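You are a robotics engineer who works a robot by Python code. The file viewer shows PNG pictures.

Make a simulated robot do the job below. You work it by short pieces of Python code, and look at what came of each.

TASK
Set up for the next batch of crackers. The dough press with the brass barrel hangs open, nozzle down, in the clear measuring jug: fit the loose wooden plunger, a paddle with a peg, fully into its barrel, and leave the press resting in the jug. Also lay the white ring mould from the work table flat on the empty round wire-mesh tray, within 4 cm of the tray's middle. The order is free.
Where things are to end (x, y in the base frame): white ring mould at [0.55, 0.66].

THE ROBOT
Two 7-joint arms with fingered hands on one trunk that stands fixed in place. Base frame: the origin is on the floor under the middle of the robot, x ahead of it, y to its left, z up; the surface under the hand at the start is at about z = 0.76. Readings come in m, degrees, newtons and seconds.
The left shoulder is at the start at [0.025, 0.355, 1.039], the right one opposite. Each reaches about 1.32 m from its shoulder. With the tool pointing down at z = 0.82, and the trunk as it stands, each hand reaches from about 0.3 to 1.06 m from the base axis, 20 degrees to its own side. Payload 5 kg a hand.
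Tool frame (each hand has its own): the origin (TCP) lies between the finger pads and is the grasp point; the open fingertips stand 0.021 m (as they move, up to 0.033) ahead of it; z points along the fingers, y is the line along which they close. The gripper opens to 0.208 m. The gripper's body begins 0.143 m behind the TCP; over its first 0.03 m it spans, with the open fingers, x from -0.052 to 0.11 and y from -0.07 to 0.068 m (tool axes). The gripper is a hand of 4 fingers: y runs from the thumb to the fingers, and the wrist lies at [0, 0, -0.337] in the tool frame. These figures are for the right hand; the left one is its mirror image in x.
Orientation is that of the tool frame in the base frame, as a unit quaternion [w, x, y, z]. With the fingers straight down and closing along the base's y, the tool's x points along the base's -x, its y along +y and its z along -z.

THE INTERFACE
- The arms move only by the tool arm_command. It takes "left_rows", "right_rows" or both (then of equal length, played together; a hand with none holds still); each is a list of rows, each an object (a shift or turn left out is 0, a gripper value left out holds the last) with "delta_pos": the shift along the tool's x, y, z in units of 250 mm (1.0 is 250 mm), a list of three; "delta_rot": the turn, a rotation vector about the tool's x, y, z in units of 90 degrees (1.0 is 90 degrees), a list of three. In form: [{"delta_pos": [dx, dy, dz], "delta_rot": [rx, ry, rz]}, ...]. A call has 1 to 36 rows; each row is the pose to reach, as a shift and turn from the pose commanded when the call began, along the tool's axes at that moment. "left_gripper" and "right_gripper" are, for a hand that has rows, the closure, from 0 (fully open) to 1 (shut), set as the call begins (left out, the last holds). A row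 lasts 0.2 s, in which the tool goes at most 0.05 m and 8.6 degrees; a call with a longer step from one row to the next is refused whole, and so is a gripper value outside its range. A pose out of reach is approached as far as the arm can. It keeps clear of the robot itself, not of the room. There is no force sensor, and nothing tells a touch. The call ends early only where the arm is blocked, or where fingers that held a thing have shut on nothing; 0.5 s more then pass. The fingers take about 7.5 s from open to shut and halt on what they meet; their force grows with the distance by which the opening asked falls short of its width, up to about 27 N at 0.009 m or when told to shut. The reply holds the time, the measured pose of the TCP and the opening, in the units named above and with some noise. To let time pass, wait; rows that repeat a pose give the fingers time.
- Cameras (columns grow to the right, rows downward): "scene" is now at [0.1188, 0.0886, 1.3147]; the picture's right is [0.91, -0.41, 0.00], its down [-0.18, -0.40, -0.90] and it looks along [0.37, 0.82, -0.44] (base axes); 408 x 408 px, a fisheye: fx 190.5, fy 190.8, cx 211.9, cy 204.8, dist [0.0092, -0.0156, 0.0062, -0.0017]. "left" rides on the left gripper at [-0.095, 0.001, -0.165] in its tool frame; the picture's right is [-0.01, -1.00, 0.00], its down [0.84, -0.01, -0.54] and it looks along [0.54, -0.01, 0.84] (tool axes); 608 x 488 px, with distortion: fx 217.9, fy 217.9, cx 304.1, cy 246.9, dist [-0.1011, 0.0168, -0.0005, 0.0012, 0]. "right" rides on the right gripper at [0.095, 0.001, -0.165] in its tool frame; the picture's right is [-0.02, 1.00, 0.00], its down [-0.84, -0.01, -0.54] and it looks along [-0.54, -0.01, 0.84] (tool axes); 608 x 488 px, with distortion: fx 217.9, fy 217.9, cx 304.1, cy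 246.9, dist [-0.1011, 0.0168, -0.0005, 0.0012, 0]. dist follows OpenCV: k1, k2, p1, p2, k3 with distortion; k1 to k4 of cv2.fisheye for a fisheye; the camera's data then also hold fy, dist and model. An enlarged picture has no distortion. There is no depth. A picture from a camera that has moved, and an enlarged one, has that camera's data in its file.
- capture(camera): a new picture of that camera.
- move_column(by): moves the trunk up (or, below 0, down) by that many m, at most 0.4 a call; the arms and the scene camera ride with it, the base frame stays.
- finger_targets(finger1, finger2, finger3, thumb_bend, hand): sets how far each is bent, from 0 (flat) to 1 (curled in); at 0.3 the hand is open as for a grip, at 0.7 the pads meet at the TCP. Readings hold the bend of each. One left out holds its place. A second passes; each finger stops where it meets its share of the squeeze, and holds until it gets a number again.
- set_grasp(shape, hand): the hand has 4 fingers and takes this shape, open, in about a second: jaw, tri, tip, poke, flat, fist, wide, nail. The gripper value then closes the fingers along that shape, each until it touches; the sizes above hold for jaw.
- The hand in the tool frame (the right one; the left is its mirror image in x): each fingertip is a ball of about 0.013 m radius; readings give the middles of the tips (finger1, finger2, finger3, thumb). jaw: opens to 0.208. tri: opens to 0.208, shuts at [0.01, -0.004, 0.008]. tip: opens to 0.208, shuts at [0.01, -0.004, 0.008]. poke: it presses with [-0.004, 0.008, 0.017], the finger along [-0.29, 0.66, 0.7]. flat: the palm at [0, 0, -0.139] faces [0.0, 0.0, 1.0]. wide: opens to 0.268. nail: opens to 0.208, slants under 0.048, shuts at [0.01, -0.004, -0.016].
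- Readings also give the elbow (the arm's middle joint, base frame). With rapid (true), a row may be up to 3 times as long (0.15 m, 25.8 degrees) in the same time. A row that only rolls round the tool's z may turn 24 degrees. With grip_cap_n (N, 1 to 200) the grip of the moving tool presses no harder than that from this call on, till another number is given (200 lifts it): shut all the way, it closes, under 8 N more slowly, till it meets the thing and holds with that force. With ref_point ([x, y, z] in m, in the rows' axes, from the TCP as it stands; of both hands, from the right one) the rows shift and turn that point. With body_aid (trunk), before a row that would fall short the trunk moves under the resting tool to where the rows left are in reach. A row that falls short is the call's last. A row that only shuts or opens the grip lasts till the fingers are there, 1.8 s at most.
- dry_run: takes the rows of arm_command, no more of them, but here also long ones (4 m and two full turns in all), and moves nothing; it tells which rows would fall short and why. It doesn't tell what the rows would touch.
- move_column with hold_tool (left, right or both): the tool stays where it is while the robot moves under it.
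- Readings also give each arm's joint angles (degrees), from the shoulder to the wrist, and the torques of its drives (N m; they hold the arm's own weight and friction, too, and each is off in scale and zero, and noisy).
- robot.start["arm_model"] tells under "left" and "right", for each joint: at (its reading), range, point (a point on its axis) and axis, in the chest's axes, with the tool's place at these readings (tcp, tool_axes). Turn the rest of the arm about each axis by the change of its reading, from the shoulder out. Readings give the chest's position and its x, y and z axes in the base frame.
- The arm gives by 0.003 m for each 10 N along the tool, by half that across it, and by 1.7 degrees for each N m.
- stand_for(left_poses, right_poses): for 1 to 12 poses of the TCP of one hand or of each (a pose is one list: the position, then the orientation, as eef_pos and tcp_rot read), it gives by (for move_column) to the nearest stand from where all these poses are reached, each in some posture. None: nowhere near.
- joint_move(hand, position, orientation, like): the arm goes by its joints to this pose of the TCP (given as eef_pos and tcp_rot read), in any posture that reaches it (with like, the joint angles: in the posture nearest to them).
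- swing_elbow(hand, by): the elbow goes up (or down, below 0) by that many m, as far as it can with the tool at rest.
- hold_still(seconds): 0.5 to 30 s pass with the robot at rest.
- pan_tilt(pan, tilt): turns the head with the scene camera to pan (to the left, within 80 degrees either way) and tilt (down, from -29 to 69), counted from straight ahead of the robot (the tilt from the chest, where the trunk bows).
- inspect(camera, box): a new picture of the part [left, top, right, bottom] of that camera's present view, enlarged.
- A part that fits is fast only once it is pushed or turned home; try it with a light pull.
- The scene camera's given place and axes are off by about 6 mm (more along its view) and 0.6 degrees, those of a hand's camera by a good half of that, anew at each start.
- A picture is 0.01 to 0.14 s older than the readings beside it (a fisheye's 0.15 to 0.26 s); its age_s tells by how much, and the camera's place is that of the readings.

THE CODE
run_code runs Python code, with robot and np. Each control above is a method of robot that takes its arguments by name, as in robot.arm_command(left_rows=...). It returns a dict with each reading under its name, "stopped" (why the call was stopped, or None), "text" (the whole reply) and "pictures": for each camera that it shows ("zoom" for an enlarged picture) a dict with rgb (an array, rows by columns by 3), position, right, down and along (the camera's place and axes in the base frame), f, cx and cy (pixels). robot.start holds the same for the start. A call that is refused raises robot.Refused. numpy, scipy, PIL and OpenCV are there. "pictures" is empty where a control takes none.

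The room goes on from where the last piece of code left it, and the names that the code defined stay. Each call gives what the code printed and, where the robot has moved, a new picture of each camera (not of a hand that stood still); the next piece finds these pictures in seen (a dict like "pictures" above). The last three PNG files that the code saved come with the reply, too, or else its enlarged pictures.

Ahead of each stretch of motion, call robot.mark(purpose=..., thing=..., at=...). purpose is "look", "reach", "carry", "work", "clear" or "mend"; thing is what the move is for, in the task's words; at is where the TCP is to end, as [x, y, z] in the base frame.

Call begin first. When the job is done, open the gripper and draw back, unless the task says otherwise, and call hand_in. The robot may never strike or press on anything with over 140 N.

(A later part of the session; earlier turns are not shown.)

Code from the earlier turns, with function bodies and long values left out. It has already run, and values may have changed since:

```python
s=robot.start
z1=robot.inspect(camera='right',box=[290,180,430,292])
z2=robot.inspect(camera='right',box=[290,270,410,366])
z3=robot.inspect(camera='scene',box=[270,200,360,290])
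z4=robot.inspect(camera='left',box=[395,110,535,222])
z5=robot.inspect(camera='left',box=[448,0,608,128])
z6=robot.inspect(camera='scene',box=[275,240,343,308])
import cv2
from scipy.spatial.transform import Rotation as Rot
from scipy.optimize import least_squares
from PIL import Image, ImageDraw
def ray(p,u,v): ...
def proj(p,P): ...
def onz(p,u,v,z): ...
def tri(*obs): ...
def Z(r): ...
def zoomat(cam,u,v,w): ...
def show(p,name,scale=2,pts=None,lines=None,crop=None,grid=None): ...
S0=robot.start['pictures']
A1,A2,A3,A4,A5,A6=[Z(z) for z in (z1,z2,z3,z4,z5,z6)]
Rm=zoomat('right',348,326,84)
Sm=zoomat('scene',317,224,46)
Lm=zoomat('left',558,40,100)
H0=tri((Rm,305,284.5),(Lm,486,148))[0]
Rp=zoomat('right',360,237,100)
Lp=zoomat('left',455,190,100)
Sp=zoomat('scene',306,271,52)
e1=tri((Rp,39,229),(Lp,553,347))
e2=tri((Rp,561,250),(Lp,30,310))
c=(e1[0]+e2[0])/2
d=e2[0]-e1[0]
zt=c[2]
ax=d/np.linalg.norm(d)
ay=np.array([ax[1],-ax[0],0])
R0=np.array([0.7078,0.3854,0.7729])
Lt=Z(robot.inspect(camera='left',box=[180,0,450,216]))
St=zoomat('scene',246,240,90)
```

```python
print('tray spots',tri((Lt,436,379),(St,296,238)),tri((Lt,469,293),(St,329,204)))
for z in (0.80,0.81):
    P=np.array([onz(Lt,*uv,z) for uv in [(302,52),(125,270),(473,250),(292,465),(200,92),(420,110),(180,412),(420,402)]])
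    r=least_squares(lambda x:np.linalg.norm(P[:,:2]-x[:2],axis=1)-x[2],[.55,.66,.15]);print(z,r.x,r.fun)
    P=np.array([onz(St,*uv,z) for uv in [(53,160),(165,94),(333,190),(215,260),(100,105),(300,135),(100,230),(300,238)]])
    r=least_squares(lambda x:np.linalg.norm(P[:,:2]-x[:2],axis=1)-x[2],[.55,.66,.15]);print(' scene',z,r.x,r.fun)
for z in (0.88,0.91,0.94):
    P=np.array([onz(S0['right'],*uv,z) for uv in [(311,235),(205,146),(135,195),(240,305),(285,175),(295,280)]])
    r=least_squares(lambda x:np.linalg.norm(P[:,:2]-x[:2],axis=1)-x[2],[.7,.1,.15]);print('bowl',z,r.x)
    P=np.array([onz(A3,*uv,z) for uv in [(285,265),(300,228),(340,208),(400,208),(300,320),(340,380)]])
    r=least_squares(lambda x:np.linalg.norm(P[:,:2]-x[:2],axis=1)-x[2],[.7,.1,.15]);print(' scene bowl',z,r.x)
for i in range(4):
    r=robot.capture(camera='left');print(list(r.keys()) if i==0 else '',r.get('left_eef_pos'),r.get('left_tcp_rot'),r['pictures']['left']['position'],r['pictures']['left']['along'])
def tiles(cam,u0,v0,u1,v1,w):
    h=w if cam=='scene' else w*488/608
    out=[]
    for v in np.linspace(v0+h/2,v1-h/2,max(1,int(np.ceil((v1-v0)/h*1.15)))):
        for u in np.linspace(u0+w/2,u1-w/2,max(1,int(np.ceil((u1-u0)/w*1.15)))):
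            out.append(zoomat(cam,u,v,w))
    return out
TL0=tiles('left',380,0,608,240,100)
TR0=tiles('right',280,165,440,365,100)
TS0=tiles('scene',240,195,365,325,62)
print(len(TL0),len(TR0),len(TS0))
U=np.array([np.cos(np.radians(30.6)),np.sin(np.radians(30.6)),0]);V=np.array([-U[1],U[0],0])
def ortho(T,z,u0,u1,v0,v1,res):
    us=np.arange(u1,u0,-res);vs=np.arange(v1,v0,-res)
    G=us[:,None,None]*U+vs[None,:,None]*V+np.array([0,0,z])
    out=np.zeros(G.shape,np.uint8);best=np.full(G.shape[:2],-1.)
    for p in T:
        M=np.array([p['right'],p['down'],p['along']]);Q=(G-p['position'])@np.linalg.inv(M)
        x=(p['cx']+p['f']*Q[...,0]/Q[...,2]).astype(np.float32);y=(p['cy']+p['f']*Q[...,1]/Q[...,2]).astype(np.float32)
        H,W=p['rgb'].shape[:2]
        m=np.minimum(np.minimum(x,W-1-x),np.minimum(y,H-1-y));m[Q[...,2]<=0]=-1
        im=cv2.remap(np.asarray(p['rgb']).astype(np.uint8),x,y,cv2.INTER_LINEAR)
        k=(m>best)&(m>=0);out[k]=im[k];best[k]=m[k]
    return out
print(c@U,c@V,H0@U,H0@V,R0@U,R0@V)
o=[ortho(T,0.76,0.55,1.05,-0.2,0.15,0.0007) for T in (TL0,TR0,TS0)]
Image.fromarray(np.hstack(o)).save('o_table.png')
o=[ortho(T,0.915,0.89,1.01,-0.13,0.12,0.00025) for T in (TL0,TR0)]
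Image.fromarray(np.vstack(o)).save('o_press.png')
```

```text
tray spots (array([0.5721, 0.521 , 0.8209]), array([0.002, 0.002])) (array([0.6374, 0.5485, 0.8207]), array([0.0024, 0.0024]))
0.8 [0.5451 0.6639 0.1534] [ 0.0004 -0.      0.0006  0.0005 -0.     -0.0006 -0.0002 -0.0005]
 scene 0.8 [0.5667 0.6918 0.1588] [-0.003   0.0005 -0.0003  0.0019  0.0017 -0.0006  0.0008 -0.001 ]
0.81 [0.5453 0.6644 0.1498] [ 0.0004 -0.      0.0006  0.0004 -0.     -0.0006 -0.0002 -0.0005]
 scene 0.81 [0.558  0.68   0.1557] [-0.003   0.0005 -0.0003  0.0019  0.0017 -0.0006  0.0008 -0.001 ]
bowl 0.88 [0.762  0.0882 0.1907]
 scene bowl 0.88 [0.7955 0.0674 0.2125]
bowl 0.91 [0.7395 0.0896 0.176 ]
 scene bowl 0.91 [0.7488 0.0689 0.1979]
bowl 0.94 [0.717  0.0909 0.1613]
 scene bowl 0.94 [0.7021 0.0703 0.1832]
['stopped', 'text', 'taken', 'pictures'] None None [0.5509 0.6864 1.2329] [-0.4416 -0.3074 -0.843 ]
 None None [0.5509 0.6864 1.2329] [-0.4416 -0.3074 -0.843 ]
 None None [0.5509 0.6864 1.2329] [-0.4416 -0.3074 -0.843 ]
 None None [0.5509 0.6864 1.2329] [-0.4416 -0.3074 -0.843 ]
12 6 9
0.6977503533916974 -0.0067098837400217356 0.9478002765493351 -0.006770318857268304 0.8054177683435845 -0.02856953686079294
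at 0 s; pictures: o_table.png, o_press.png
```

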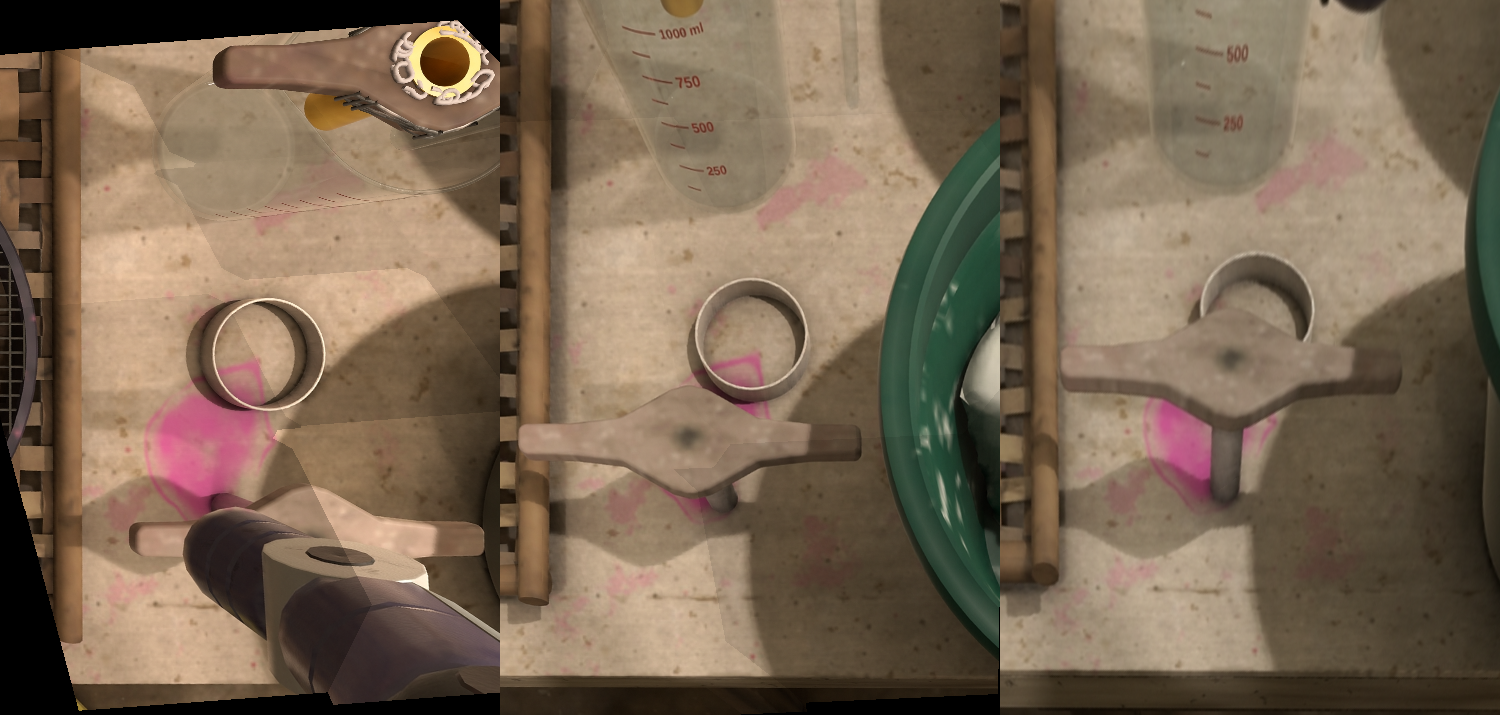

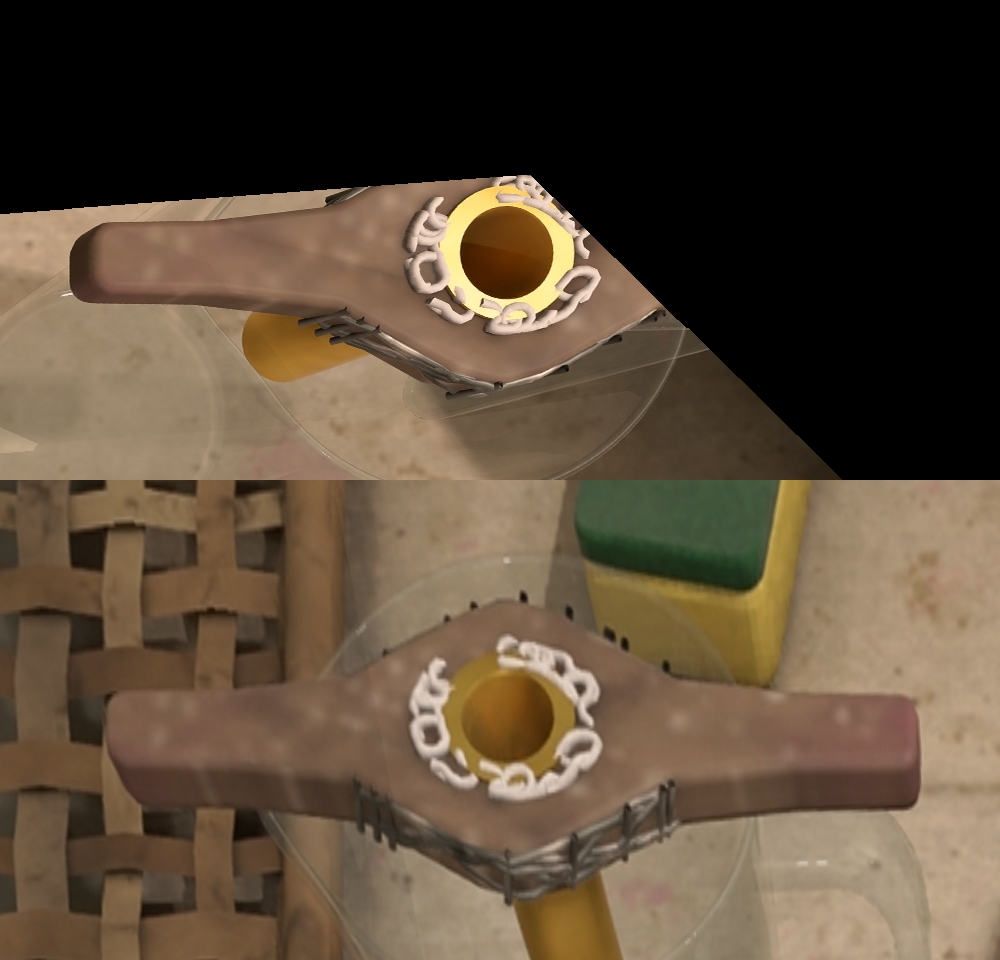

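```python
from scipy.interpolate import CubicSpline, PchipInterpolator
def q2R(q): return Rot.from_quat([q[1],q[2],q[3],q[0]])
def R2q(R): x,y,z,w=R.as_quat();return [w,x,y,z]
def down(camaz):
    # left tool pointing down, its camera (-x) toward azimuth camaz
    a=np.radians(camaz);x=-np.array([np.cos(a),np.sin(a),0]);z=np.array([0,0,-1.]);return Rot.from_matrix(np.c_[x,np.cross(z,x),z])
CMD={'p':np.array(s['left_eef_pos'],float),'R':q2R(s['left_tcp_rot'])}
print(CMD['R'].as_matrix(),np.degrees((down(34.05).inv()*CMD['R']).as_rotvec()))
def torows(poses):
    return [{'delta_pos':list(map(float,CMD['R'].inv().apply(p-CMD['p'])/0.25)),'delta_rot':list(map(float,(CMD['R'].inv()*R).as_rotvec()/(np.pi/2)))} for p,R in poses]
def bez(ctrl,R1=None,n=12,rs=(0,1),ease=0.3):
    P=np.array([CMD['p']]+[np.array(x,float) for x in ctrl]);R0_=CMD['R'];R1=R0_ if R1 is None else R1
    from math import comb
    t=np.linspace(0,1,600);k=len(P)-1
    C=sum(comb(k,i)*((1-t)**(k-i)*t**i)[:,None]*P[i] for i in range(k+1))
    L=np.r_[0,np.cumsum(np.linalg.norm(np.diff(C,axis=0),axis=1))];L=L/max(L[-1],1e-9) if L[-1]>0 else t
    vel=np.minimum(1,np.minimum(t,1-t)/ease+0.05);S=np.cumsum(vel);S=(S-S[0])/(S[-1]-S[0])
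    rv=(R0_.inv()*R1).as_rotvec();out=[]
    for i in range(1,n+1):
        a=np.interp(i/n,t,S);p=np.array([np.interp(a,L,C[:,j]) for j in range(3)])
        b=np.interp(np.clip((i/n-rs[0])/(rs[1]-rs[0]),0,1),t,S)
        out.append((p,R0_*Rot.from_rotvec(rv*b)))
    return out
LOG=[]
def brief(r):
    print('stopped',r['stopped'],'clock',r['clock'])
    for k in ('left_eef_pos','left_tcp_rot','left_width','left_bend','left_fingertips','left_joint angles','left_joint torques','left_elbow','chest position','right_eef_pos'): print(k,np.array(r[k]).tolist())
    print('cmd',CMD['p'],'err',np.array(r['left_eef_pos'])-CMD['p'],np.degrees((CMD['R'].inv()*q2R(r['left_tcp_rot'])).as_rotvec()))
def go(poses,grip=None,**kw):
    a=dict(left_rows=torows(poses),**kw)
    if grip is not None:a['left_gripper']=float(grip)
    r=robot.arm_command(**a)
    if r['stopped'] is None: CMD['p'],CMD['R']=poses[-1][0].copy(),poses[-1][1]
    else:
        print(r['text']);CMD['p'],CMD['R']=np.array(r['left_eef_pos'],float),q2R(r['left_tcp_rot'])
    LOG.append((dict(CMD),r));brief(r);return r
P0=c.copy()
test=[(np.r_[P0[:2],0.92],down(120.6)),(np.r_[P0[:2],0.848],down(120.6)),(np.r_[P0[:2],1.03],down(120.6)),(np.r_[H0[:2],1.03],down(120.6)),(np.r_[H0[:2],0.94],down(120.6)),(np.r_[H0[:2],1.01],down(120.6)),(np.r_[R0[:2],1.0],down(190)),(np.r_[R0[:2],0.795],down(190)),(np.array([.547,.663,.85]),down(190))]
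print(robot.dry_run(left_rows=torows(test))['text'])
path=bez([np.r_[P0[:2]+0.03*V[:2]+0.01*U[:2],1.0],np.r_[P0[:2],0.92]],down(120.6),n=18,rs=(0,0.9))
print(robot.dry_run(left_rows=torows(path))['text'])
for p,R in path: print(p,round(p@U,3),round(p@V,3))
```

```text
[[-0.8283 -0.5603  0.    ]
 [-0.5603  0.8283  0.    ]
 [-0.      0.     -1.    ]] [ 0.      0.     -0.0291]
every row is in reach
left fingertips at the last pose, as now bent (base frame): [[0.539, 0.543, 0.841], [0.596, 0.553, 0.841], [0.555, 0.783, 0.841], [0.498, 0.773, 0.841]]
every row is in reach
left fingertips at the last pose, as now bent (base frame): [[0.488, 0.315, 0.911], [0.517, 0.265, 0.911], [0.719, 0.384, 0.911], [0.689, 0.434, 0.911]]
[0.4762 0.6289 1.0688] 0.73 0.299
[0.4799 0.6211 1.0666] 0.729 0.29
[0.4858 0.609  1.0631] 0.728 0.277
[0.4938 0.5926 1.0582] 0.727 0.259
[0.5038 0.5719 1.0518] 0.725 0.236
[0.515  0.5486 1.0442] 0.723 0.21
[0.5261 0.5254 1.0361] 0.72 0.184
[0.5371 0.5024 1.0275] 0.718 0.159
[0.5479 0.4795 1.0182] 0.716 0.134
[0.5585 0.4569 1.008 ] 0.713 0.109
[0.5687 0.4346 0.9969] 0.711 0.085
[0.5786 0.4128 0.9844] 0.708 0.061
[0.5878 0.3919 0.9702] 0.705 0.038
[0.595  0.3747 0.9556] 0.703 0.02
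[0.5998 0.3625 0.9423] 0.701 0.007
[0.6025 0.3548 0.9312] 0.699 -0.001
[0.6037 0.3509 0.9235] 0.698 -0.005
[0.604  0.3494 0.92  ] 0.698 -0.007
at 0 s; pictures: scene
```

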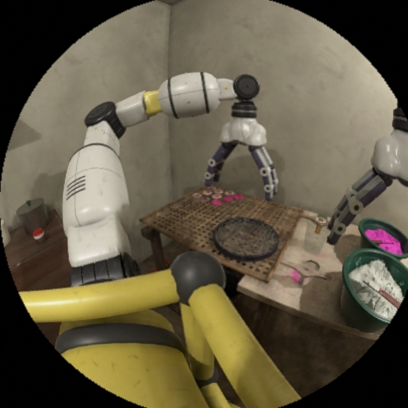

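```python
CMD['R']=down(34.05)
CMD0=dict(CMD)
robot.mark(purpose='reach',thing='wooden plunger',at=[0.604,0.349,0.849])
path=bez([np.r_[P0[:2]+0.04*V[:2]+0.01*U[:2],0.97],np.r_[P0[:2],0.915]],down(120.6),n=19,rs=(0,0.85))
r=go(path,grip=0.55)
print(r['text'])
```

```text
stopped None clock 4.3
left_eef_pos [0.6045, 0.3502, 0.9138]
left_tcp_rot [-0.001, 0.867, -0.497, -0.001]
left_width 0.093
left_bend [0.52, 0.52, 0.52, 0.52]
left_fingertips [[-0.0289, 0.0591, 0.0077], [0.0293, 0.0592, 0.0085], [0.0287, -0.0582, 0.0079], [-0.0283, -0.0602, 0.0096]]
left_joint angles [-34.5, 138.0, 45.0, 111.1, -55.3, 76.1, 79.3]
left_joint torques [44.3, 14.12, 24.68, -14.64, 0.32, -0.39, 0.36]
left_elbow [0.2795, 0.6778, 1.3486]
chest position [0.0049, -0.0013, 1.0393]
right_eef_pos [0.5484, 0.1576, 1.1039]
cmd [0.604  0.3494 0.915 ] err [ 0.0005  0.0008 -0.0012] [ 0.0428 -0.1564  0.2462]
clock: 4.3
left_eef_pos: [0.6045, 0.3502, 0.9138]
left_tcp_rot: [-0.001, 0.867, -0.497, -0.001]
left_width: 0.093
left_shape: jaw
left_bend: [0.52, 0.52, 0.52, 0.52]
left_fingertips: [[-0.0289, 0.0591, 0.0077], [0.0293, 0.0592, 0.0085], [0.0287, -0.0582, 0.0079], [-0.0283, -0.0602, 0.0096]]
left_joint angles: [-34.5, 138.0, 45.0, 111.1, -55.3, 76.1, 79.3]
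left_joint torques: [44.3, 14.12, 24.68, -14.64, 0.32, -0.39, 0.36]
left_elbow: [0.2795, 0.6778, 1.3486]
right_eef_pos: [0.5484, 0.1576, 1.1039]
right_tcp_rot: [-0.001, -0.292, 0.956, -0.001]
right_width: 0.2081
right_shape: jaw
right_bend: [0.3, 0.3, 0.3, 0.3]
right_fingertips: [[0.0291, 0.1157, 0.0095], [-0.0291, 0.1162, 0.0096], [-0.0287, -0.1161, 0.0092], [0.0296, -0.1168, 0.0077]]
right_joint angles: [131.4, -3.5, -93.6, 72.1, -49.9, 96.6, 132.7]
right_joint torques: [47.85, 20.18, 20.11, -14.44, -0.58, -0.12, 0.22]
right_elbow: [0.4144, -0.2876, 1.3639]
left joints allow a turn about the tool's z of: [260.0, -100.0]
trunk travel left (down, up): [-0.417, 0.204]
chest position: [0.0049, -0.0013, 1.0393]
chest axes: [[0.9998, 0.0, -0.0207], [0.0, 1.0, 0.0], [0.0207, 0.0, 0.9998]]
head pan, tilt: [65.9, 26.1]
at 4 s; pictures: scene, left
```

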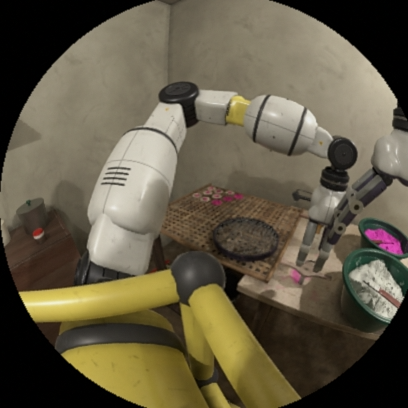

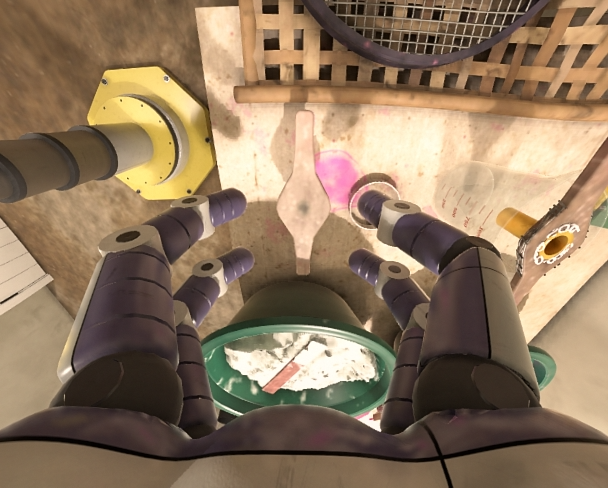

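```python
L1=seen['left'];S1=seen['scene']
print({k:v for k,v in L1.items() if k!='rgb'})
TL1=tiles('left',190,85,608,310,100)
R1=robot.capture(camera='right')['pictures']['right']
print({k:v for k,v in R1.items() if k!='rgb'})
TR1=tiles('right',280,165,440,365,100)
TS1=tiles('scene',270,215,365,325,62)
o=[ortho(T,0.76,0.55,1.05,-0.2,0.15,0.0007) for T in (TL0,TL1)]
Image.fromarray(np.hstack(o)).save('o_table.png')
o=[ortho(T,0.838,0.648,0.748,-0.13,0.12,0.00025) for T in (TL0,TL1,TR0)]
Image.fromarray(np.vstack(o)).save('o_pl.png')
show(R1,'R1.png',2)
```

```text
{'position': array([0.5542, 0.4308, 1.0783]), 'right': array([0.8542, 0.5199, 0.0021]), 'down': array([ 0.4377, -0.7213,  0.5368]), 'along': array([ 0.2806, -0.4575, -0.8437]), 'f': 217.9, 'cx': 304.1, 'cy': 246.9, 'fy': 217.9, 'dist': array([-0.1011,  0.0168, -0.0005,  0.0012,  0.    ]), 'model': 'radial', 'age_s': 0.051}
{'position': array([0.4701, 0.1057, 1.2691]), 'right': array([-0.5471,  0.8371,  0.0002]), 'down': array([0.7053, 0.4608, 0.5387]), 'along': array([ 0.4509,  0.2949, -0.8425]), 'f': 217.9, 'cx': 304.1, 'cy': 246.9, 'fy': 217.9, 'dist': array([-0.1011,  0.0168, -0.0005,  0.0012,  0.    ]), 'model': 'radial', 'age_s': 0.044}
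at 4 s; pictures: o_table.png, o_pl.png, R1.png
```

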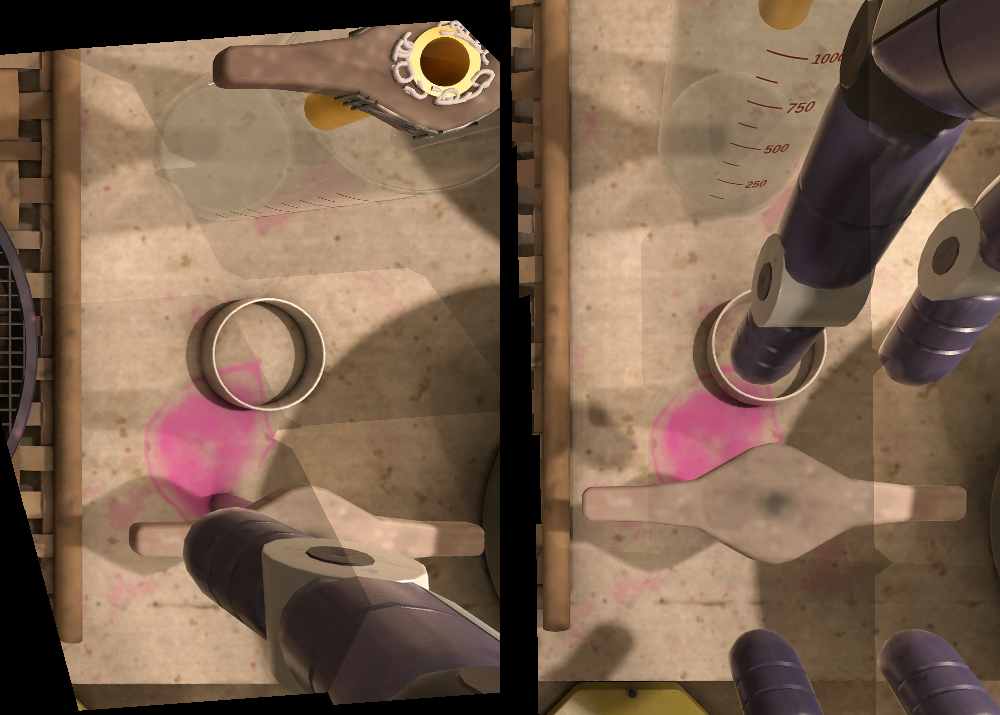

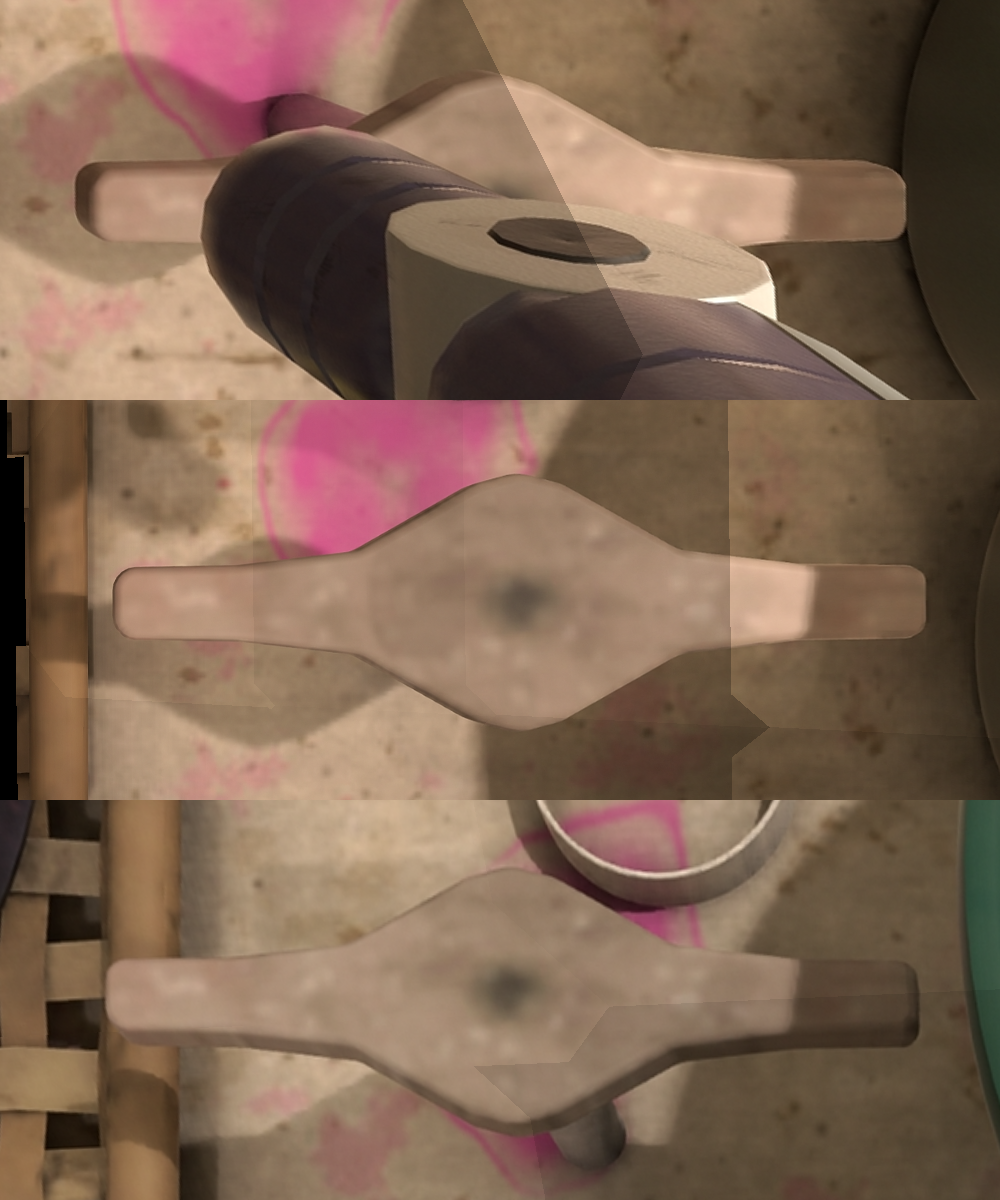

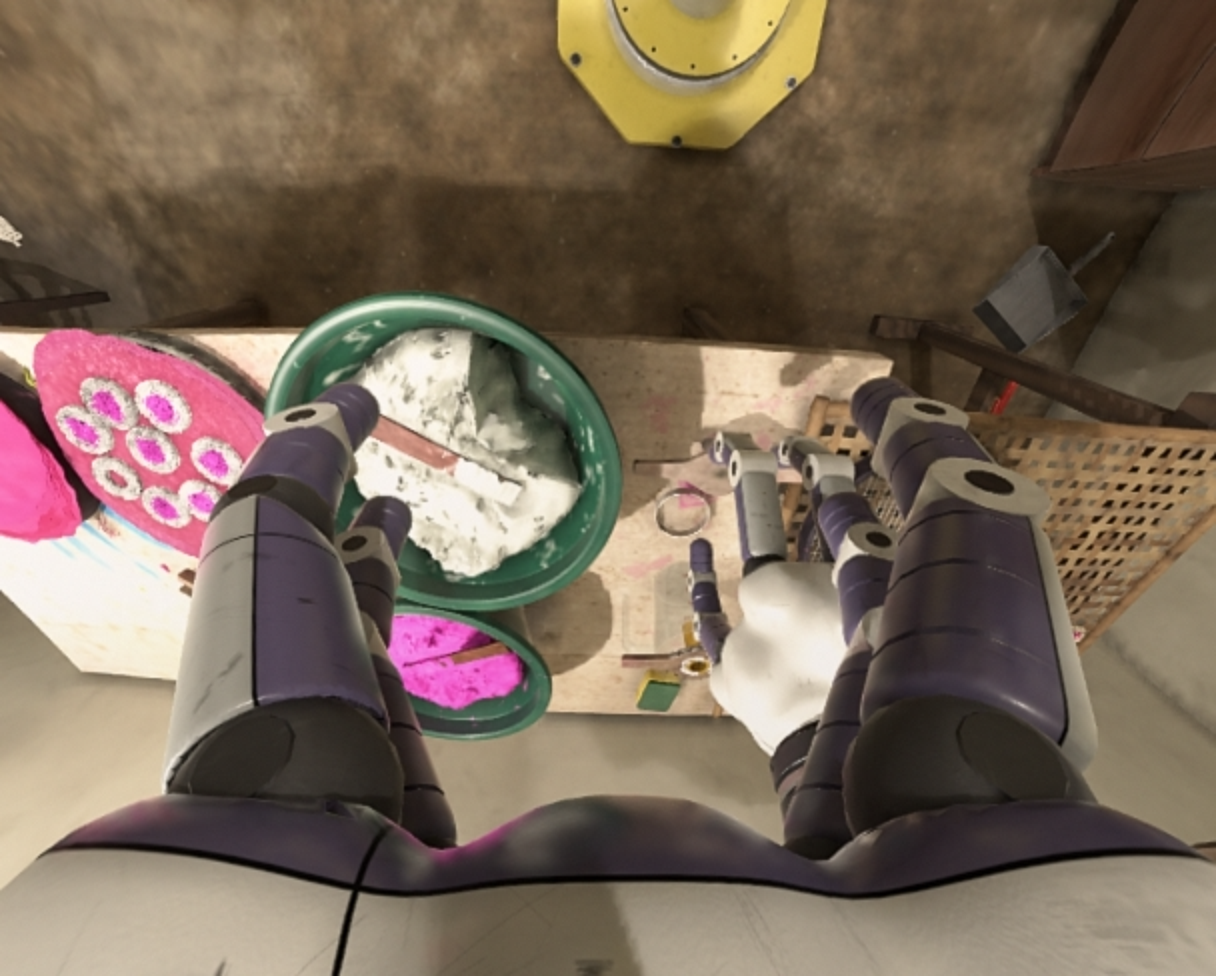

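```python
def toolpose(pic):
    # tool pose implied by the camera's given place (nominal mount)
    return pic
def sph(p,Cn,rad=0.013,n=60):
    o=np.array(p['position']);d=Cn-o;D=np.linalg.norm(d);d/=D
    a=np.cross(d,[0.3,0.2,1]);a/=np.linalg.norm(a);b=np.cross(d,a);t=np.linspace(0,2*np.pi,n)
    rr=rad*np.sqrt(1-(rad/D)**2);cc=Cn-d*rad*rad/D
    return cc+rr*(np.cos(t)[:,None]*a+np.sin(t)[:,None]*b)
r1=r
def camrel(r,pic):
    R=q2R(r['left_tcp_rot']);return R.inv().apply(pic['position']-np.array(r['left_eef_pos'])),R.inv().apply(np.array([pic['right'],pic['down'],pic['along']]))
print(camrel(s,S0['left']));print(camrel(r1,L1))
tips1=np.array(r1['left_eef_pos'])+q2R(r1['left_tcp_rot']).apply(r1['left_fingertips'])
uv=proj(L1,tips1);print(uv)
F1=[zoomat('left',*q,70) for q in uv]
ims=[]
for f,t in zip(F1,tips1):
    show(f,'tmp.png',1,lines=[sph(f,t)]);ims.append(np.array(Image.open('tmp.png')))
h=min(i.shape[0] for i in ims);ims=[i[:h] for i in ims]
Image.fromarray(np.vstack([np.hstack([ims[0],ims[3]]),np.hstack([ims[1],ims[2]])])).save('tips.png')
import os;os.remove('tmp.png')
```

```text
(array([-0.0936,  0.002 , -0.1632]), array([[-0.0131, -0.9998, -0.0001],
       [ 0.8429, -0.011 , -0.5381],
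       [ 0.538 , -0.0072,  0.843 ]]))
(array([-0.0954,  0.0026, -0.1642]), array([[-0.017 , -0.9998, -0.0013],
       [ 0.8421, -0.0136, -0.5391],
       [ 0.5389, -0.0103,  0.8422]]))
[[235.1318 202.2823]
 [244.0511 258.2492]
 [363.561  259.6847]
 [376.0932 204.2922]]
at 4 s; pictures: tips.png
```

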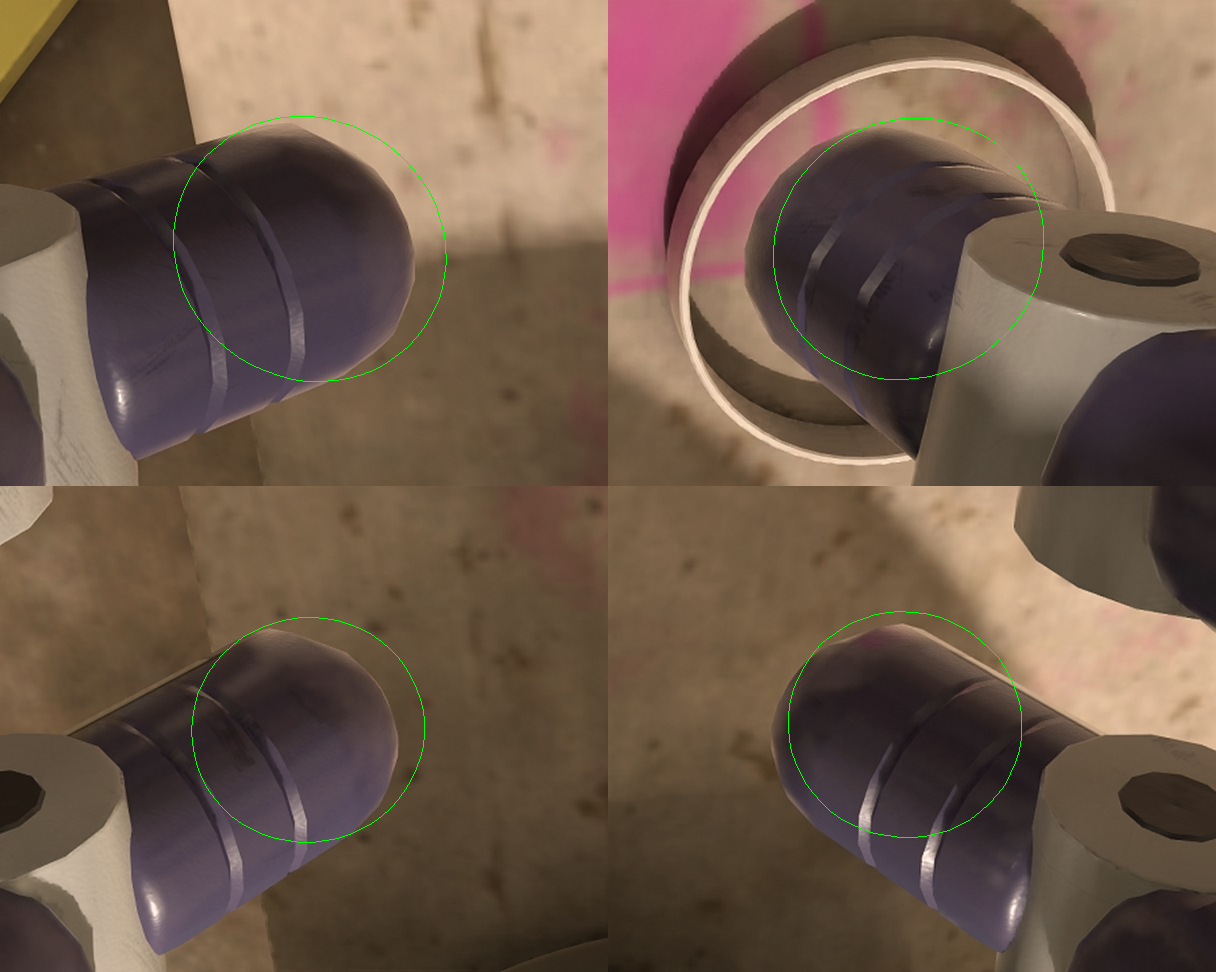

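```python
def camrelc(C,pic):
    return C['R'].inv().apply(pic['position']-C['p']),C['R'].inv().apply(np.array([pic['right'],pic['down'],pic['along']]))
print(camrelc(CMD0,S0['left']));print(camrelc(CMD,L1))
print(S0['scene']['position'],S1['position'],S0['scene']['along'],S1['along'])
EXT=(0.55,1.10,-0.2,0.10,0.0005)
def hp(im):
    g=np.log(cv2.cvtColor(im,cv2.COLOR_RGB2GRAY).astype(np.float32)+8)
    return cv2.GaussianBlur(g,(0,0),1.5)-cv2.GaussianBlur(g,(0,0),7)
def match(Ta,Tb,z=0.76,ext=EXT,w=24,sr=22,step=30,thr=0.75):
    a=ortho(Ta,z,*ext);b=ortho(Tb,z,*ext);A=hp(a);B=hp(b);out=[]
    for i in range(w+sr,A.shape[0]-w-sr,step):
        for j in range(w+sr,A.shape[1]-w-sr,step):
            if a[i-w:i+w+1,j-w:j+w+1].max(2).min()==0 or b[i-w:i+w+1,j-w:j+w+1].max(2).min()==0: continue
            t=A[i-w:i+w+1,j-w:j+w+1]
            gy,gx=np.gradient(t);ev=np.linalg.eigvalsh([[np.sum(gx*gx),np.sum(gx*gy)],[np.sum(gx*gy),np.sum(gy*gy)]])
            if ev[0]<0.3*ev[1]: continue
            m=cv2.matchTemplate(B[i-w-sr:i+w+sr+1,j-w-sr:j+w+sr+1],t,cv2.TM_CCOEFF_NORMED)
            y,x=np.unravel_index(m.argmax(),m.shape)
            if m[y,x]<thr or min(x,y)==0 or max(x,y)==2*sr: continue
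            dy=(m[y-1,x]-m[y+1,x])/(2*(m[y-1,x]-2*m[y,x]+m[y+1,x]));dx=(m[y,x-1]-m[y,x+1])/(2*(m[y,x-1]-2*m[y,x]+m[y,x+1]))
            W=lambda ii,jj:(ext[1]-ii*ext[4])*U+(ext[3]-jj*ext[4])*V+[0,0,z]
            out.append((W(i,j),W(i+y+dy-sr,j+x+dx-sr)))
    return np.array(out)
VW={'L0':TL0,'L1':TL1,'R':TR0,'S':TS0}
MT={}
for a,b,sr in (('L0','L1',22),('L0','R',22),('L1','R',22),('R','S',45),('L0','S',45)):
    m=match(VW[a],VW[b],sr=sr);MT[a,b]=m
    if len(m):d=m[:,1]-m[:,0];print(a,b,len(m),np.median(d@U),np.median(d@V),d.std(0))
# hole outlines
ims=[]
for k in ('L0','L1','R','S'):
    ims.append(ortho(VW[k],0.916,0.918,0.988,-0.042,0.028,0.00014))
Image.fromarray(np.vstack([np.hstack(ims[:2]),np.hstack(ims[2:])])).save('holes.png');print(ims[0].shape)
```

```text
(array([-0.0936,  0.002 , -0.1632]), array([[-0.0136, -0.9998, -0.0001],
       [ 0.8429, -0.0114, -0.5381],
       [ 0.538 , -0.0074,  0.843 ]]))
(array([-0.0954,  0.0014, -0.1633]), array([[-0.0127, -0.9999, -0.0021],
       [ 0.8437, -0.0096, -0.5368],
       [ 0.5366, -0.0086,  0.8437]]))
[0.1188 0.0886 1.3147] [0.1189 0.0886 1.314 ] [ 0.3662  0.8201 -0.4396] [ 0.3662  0.8202 -0.4396]
L0 L1 76 0.0021183751598000634 -0.004780149586498725 [0.0003 0.0002 0.    ]
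L0 R 92 0.004014560621930156 -0.001318525329232205 [0.0005 0.0012 0.    ]
L1 R 96 0.002361827634274928 0.0035422412492335693 [0.0006 0.0012 0.    ]
R S 203 0.010632587045431087 -0.0004053487777709935 [0.0029 0.003  0.    ]
L0 S 107 0.013576501905918123 -0.0007819938957691328 [0.0018 0.0018 0.    ]
(500, 501, 3)
at 4 s; pictures: holes.png
```

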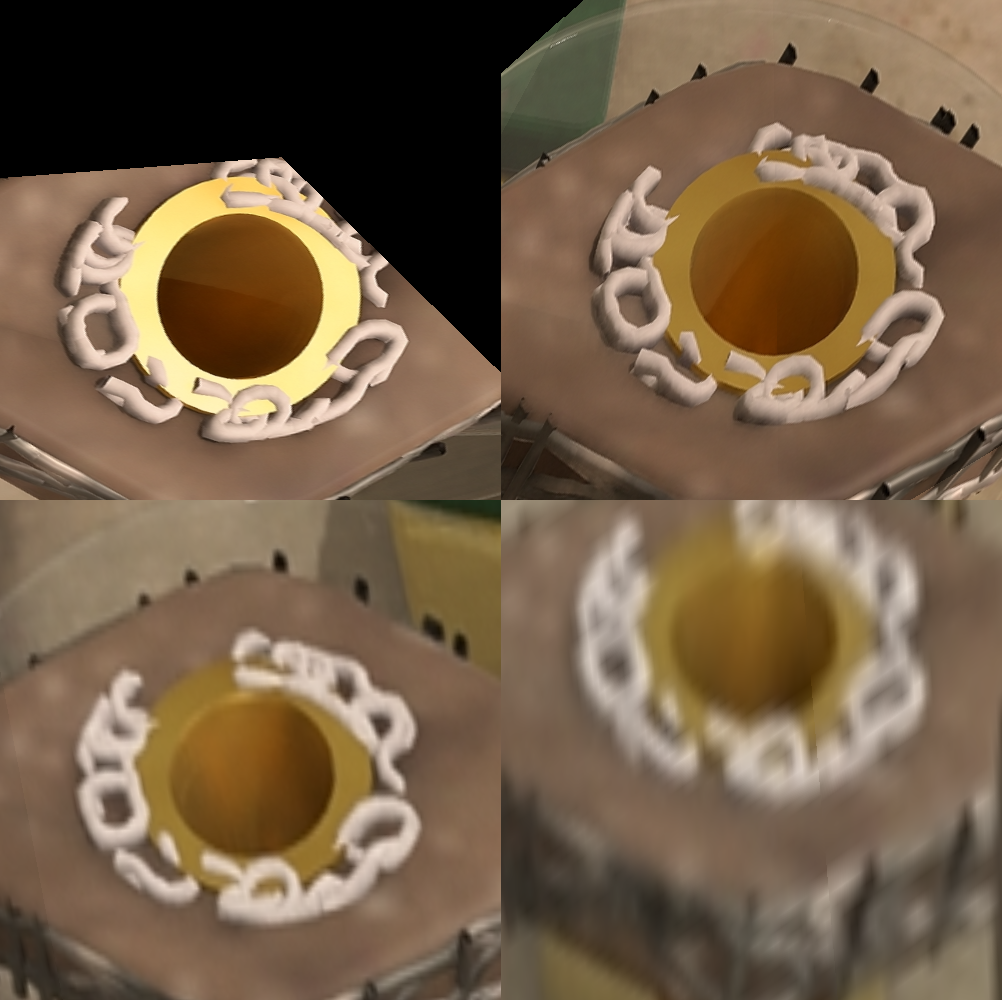

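```python
CAM={'L0':S0['left'],'L1':L1,'R':S0['right'],'S':S0['scene']}
def camM(p):
    M=np.array([p['right'],p['down'],p['along']]).T;u_,_,vt=np.linalg.svd(M);return u_@vt
def bearing(k,W):
    p=CAM[k];d=camM(p).T@(np.array(W)-p['position']);return d/np.linalg.norm(d)
def oW(j,i,z,ext): return (ext[1]-i*ext[4])*U+(ext[3]-j*ext[4])*V+[0,0,z]
MOUNT_p=np.array([-0.0948,0.0013,-0.1645])
MOUNT_M=camM({'right':[-0.0135,-0.9999,-0.001],'down':[0.843,-0.011,-0.538],'along':[0.538,-0.008,0.843]})
eh=(0.918,0.988,-0.042,0.028,0.00014);ep=(0.648,0.748,-0.13,0.12,0.00025)
PTS={'hole':[('L0',oW(240.5,296,.916,eh),.00015),('L1',oW(273,271,.916,eh),.00015),('R',oW(252,274,.916,eh),.0003),('S',oW(251,140,.916,eh),.0005)],
     'spot':[('L1',oW(519,201,.838,ep),.0004),('R',oW(511,188,.838,ep),.0004),('S',onz(Sp,175,168,.84),.0008)],
     'ring':[('L0',onz(A4,302,171,.773),.001),('R',onz(A1,215,335,.773),.001)]}
TIPS=[]
for f,uv_,t in zip(F1,[(280,257),(282,255),(280,251),(272,257)],[(-.029,.0592,.0084),(.029,.0592,.0084),(.029,-.0592,.0084),(-.029,-.0592,.0084)]):
    o_,d_=ray(f,*uv_);TIPS.append((bearing('L1',o_+d_),np.array(t)))
def solve():
    keys=list(CAM);names=list(PTS)
    MB={k:(np.array([bearing(k[0],w) for w in m[:,0]]),np.array([bearing(k[1],w) for w in m[:,1]])) for k,m in MT.items() if len(m)}
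    def cams(x):
        out={}
        for i,k in enumerate(keys):
            e=x[7+6*i:13+6*i]+(x[:6] if k[0]=='L' else 0);M=camM(CAM[k])
            out[k]=(CAM[k]['position']+M@e[:3],M@Rot.from_rotvec(e[3:]).as_matrix())
        return out
    n0=7+6*len(keys)
    def res(x):
        C=cams(x);r=[x[:3]/0.003,x[3:6]/np.radians(0.35),[(x[6]-0.76)/0.005]]
        for i,k in enumerate(keys):
            e=x[7+6*i:13+6*i];sp,sa={'L':(.0006,.1),'R':(.003,.35),'S':(.007,.6)}[k[0]]
            r+=[e[:3]/sp,e[3:]/np.radians(sa)]
        for (a,b),(ba,bb) in MB.items():
            X=[]
            for k,bk in ((a,ba),(b,bb)):
                o,M=C[k];d=bk@M.T;X.append(o+d*((x[6]-o[2])/d[:,2])[:,None])
            e=((X[0]-X[1])[:,:2]/(0.001 if 'S' in (a,b) else 0.0004)).ravel();r.append(np.sign(e)*np.sqrt(np.log1p(e*e)))
        for j,nm in enumerate(names):
            X=x[n0+3*j:n0+3*j+3]
            for k,W,sg in PTS[nm]:
                o,M=C[k];r.append(np.cross(M@bearing(k,W),X-o)/sg)
        o=MOUNT_p+MOUNT_M@x[:3];M=MOUNT_M@Rot.from_rotvec(x[3:6]).as_matrix()
        for b,t in TIPS: r.append(np.cross(M@b,t-o)/0.0007)
        return np.concatenate(r)
    x0=np.r_[np.zeros(6),0.76,np.zeros(6*len(keys)),np.concatenate([PTS[n][0][1] for n in names])]
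    s_=least_squares(res,x0,x_scale=1e-3);x=s_.x;sd=np.sqrt(np.diag(np.linalg.inv(s_.jac.T@s_.jac)))
    print('cost',s_.cost,len(s_.fun),'mount',x[:3]*1e3,np.degrees(x[3:6]),'+-',sd[:3]*1e3,'table',x[6],sd[6])
    for i,k in enumerate(keys):e=x[7+6*i:13+6*i];print(k,e[:3]*1e3,np.degrees(e[3:]))
    X={}
    for j,nm in enumerate(names):X[nm]=x[n0+3*j:n0+3*j+3];print(nm,X[nm],'uv',round(X[nm]@U,4),round(X[nm]@V,4),'+-',sd[n0+3*j:n0+3*j+3]*1e3)
    print('tipres',s_.fun[-3*len(TIPS):]*0.7)
    E={k:x[7+6*i:13+6*i]+(x[:6] if k[0]=='L' else 0) for i,k in enumerate(keys)};E['L']=x[:6]
    return E,X,x[6]
E,X,ZT=solve()
def fix(p,e):
    M=camM(p);q=dict(p);q['position']=p['position']+M@e[:3];M=M@Rot.from_rotvec(e[3:]).as_matrix();q['right'],q['down'],q['along']=M.T;return q
def fixT(T,e): return [fix(p,e) for p in T]
o=[ortho(fixT(VW[k],E[k]),X['spot'][2],*ep) for k in ('L0','L1','R')]
Image.fromarray(np.vstack(o)).save('o_pl.png')
```

```text
cost 49.8777241284107 1218 mount [ 2.0021 -1.0395  0.4253] [ 0.2166  0.0347 -0.1204] +- [0.4487 0.4317 0.8597] table 0.7596213268771727 0.001488507176851039
L0 [ 0.3516 -0.0034 -0.0898] [ 0.0164  0.053  -0.0035]
L1 [ 0.0442 -0.3349 -0.2436] [ 0.0312 -0.0198  0.0005]
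R [-2.6906 -3.7962 -0.8152] [-0.3392  0.1275 -0.3041]
S [-3.2395  2.0615  8.1758] [-0.6813  0.2752 -0.298 ]
hole [0.8206 0.4773 0.9162] uv 0.9493 -0.0069 +- [0.8757 0.7896 1.1717]
spot [0.6069 0.3493 0.8357] uv 0.7002 -0.0083 +- [0.7121 0.8511 1.4536]
ring [0.7105 0.3853 0.771 ] uv 0.8077 -0.03 +- [1.1232 1.12   1.9899]
tipres [ 0.2265  0.2603 -0.1782  0.0996 -0.018  -0.0658 -0.1187 -0.0664  0.0633 -0.6246  0.2754  0.3351]
at 4 s; pictures: o_pl.png
```

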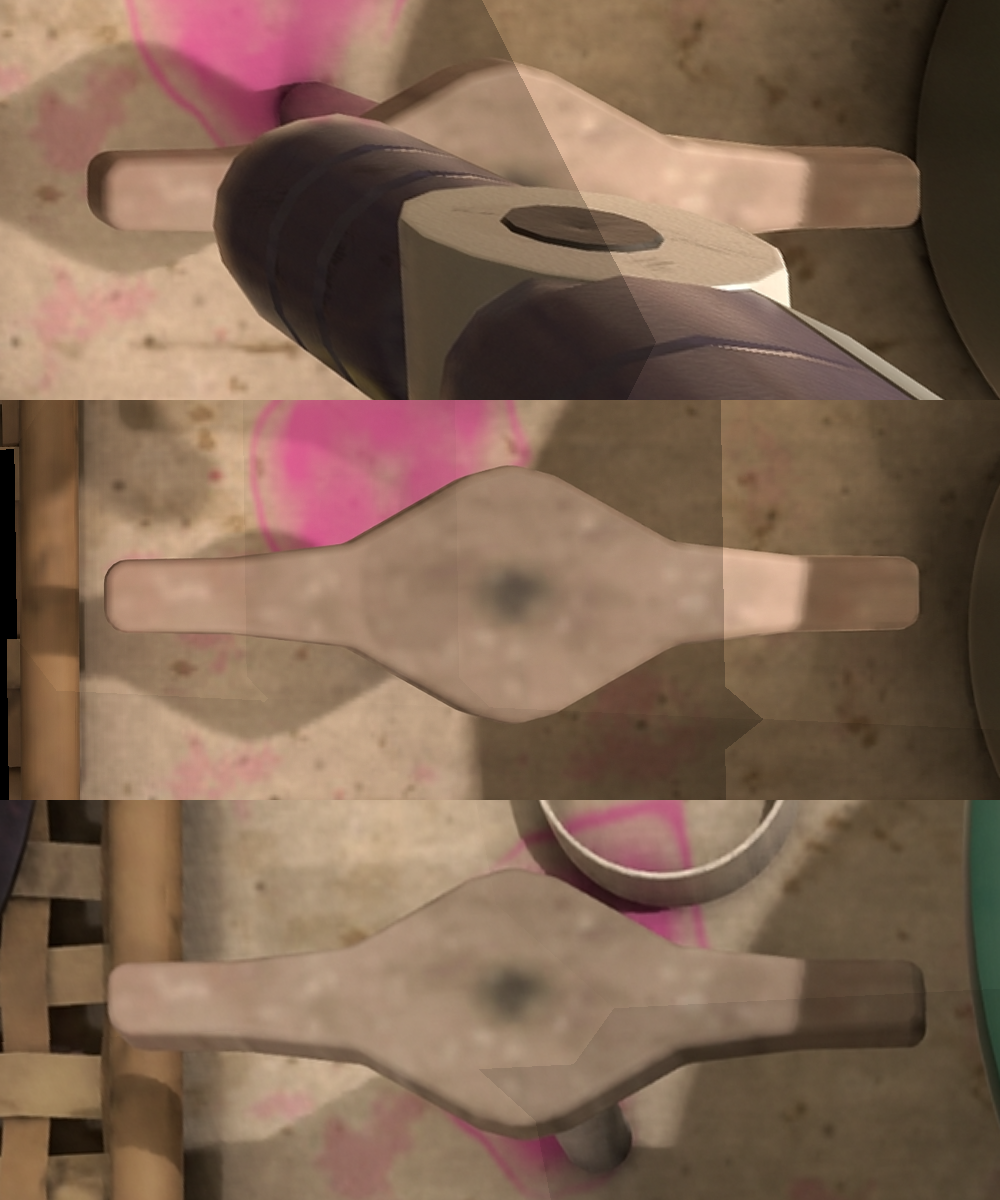

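```python
PC=0.6995*U-0.008*V+[0,0,0.836];HC=X['hole'].copy();ZZ=np.array([0,0,1.])
half=[(-.1017,0),(-.1017,.005),(-.098,.009),(-.066,.0095),(-.041,.0128),(-.012,.029),(-.006,.0312),(0,.032)]
half=half+[(-a,b) for a,b in half[-2::-1]];OUT=np.array(half+[(a,-b) for a,b in half[-2::-1]])
def circ(cn,rad,a=U,b=V): t=np.linspace(0,2*np.pi,48);return cn+rad*(np.cos(t)[:,None]*a+np.sin(t)[:,None]*b)
def plmodel(cn,a=V,b=U,th=0.012,L=0.076,rp=0.011):
    n=np.cross(b,a);top=cn+OUT[:,:1]*a+OUT[:,1:]*b
    return [top,top-th*n,circ(cn-L*n,rp,a,b),circ(cn-(L-.02)*n,rp,a,b)]
show(fix(Sp,E['S']),'a.png',3,lines=plmodel(PC),crop=(0,70,408,300))
show(fix(Rp,E['R']),'b.png',2,lines=plmodel(PC)+[circ(X['ring'],.0387),circ(np.r_[X['ring'][:2],.7596],.0387)],crop=(0,100,608,460))
show(fix(Rm,E['R']),'c.png',2,lines=plmodel(HC-0.001*ZZ,th=0.015,L=0.075,rp=0.0128),crop=(0,100,608,360))
```

```text
at 4 s; pictures: a.png, b.png, c.png
```

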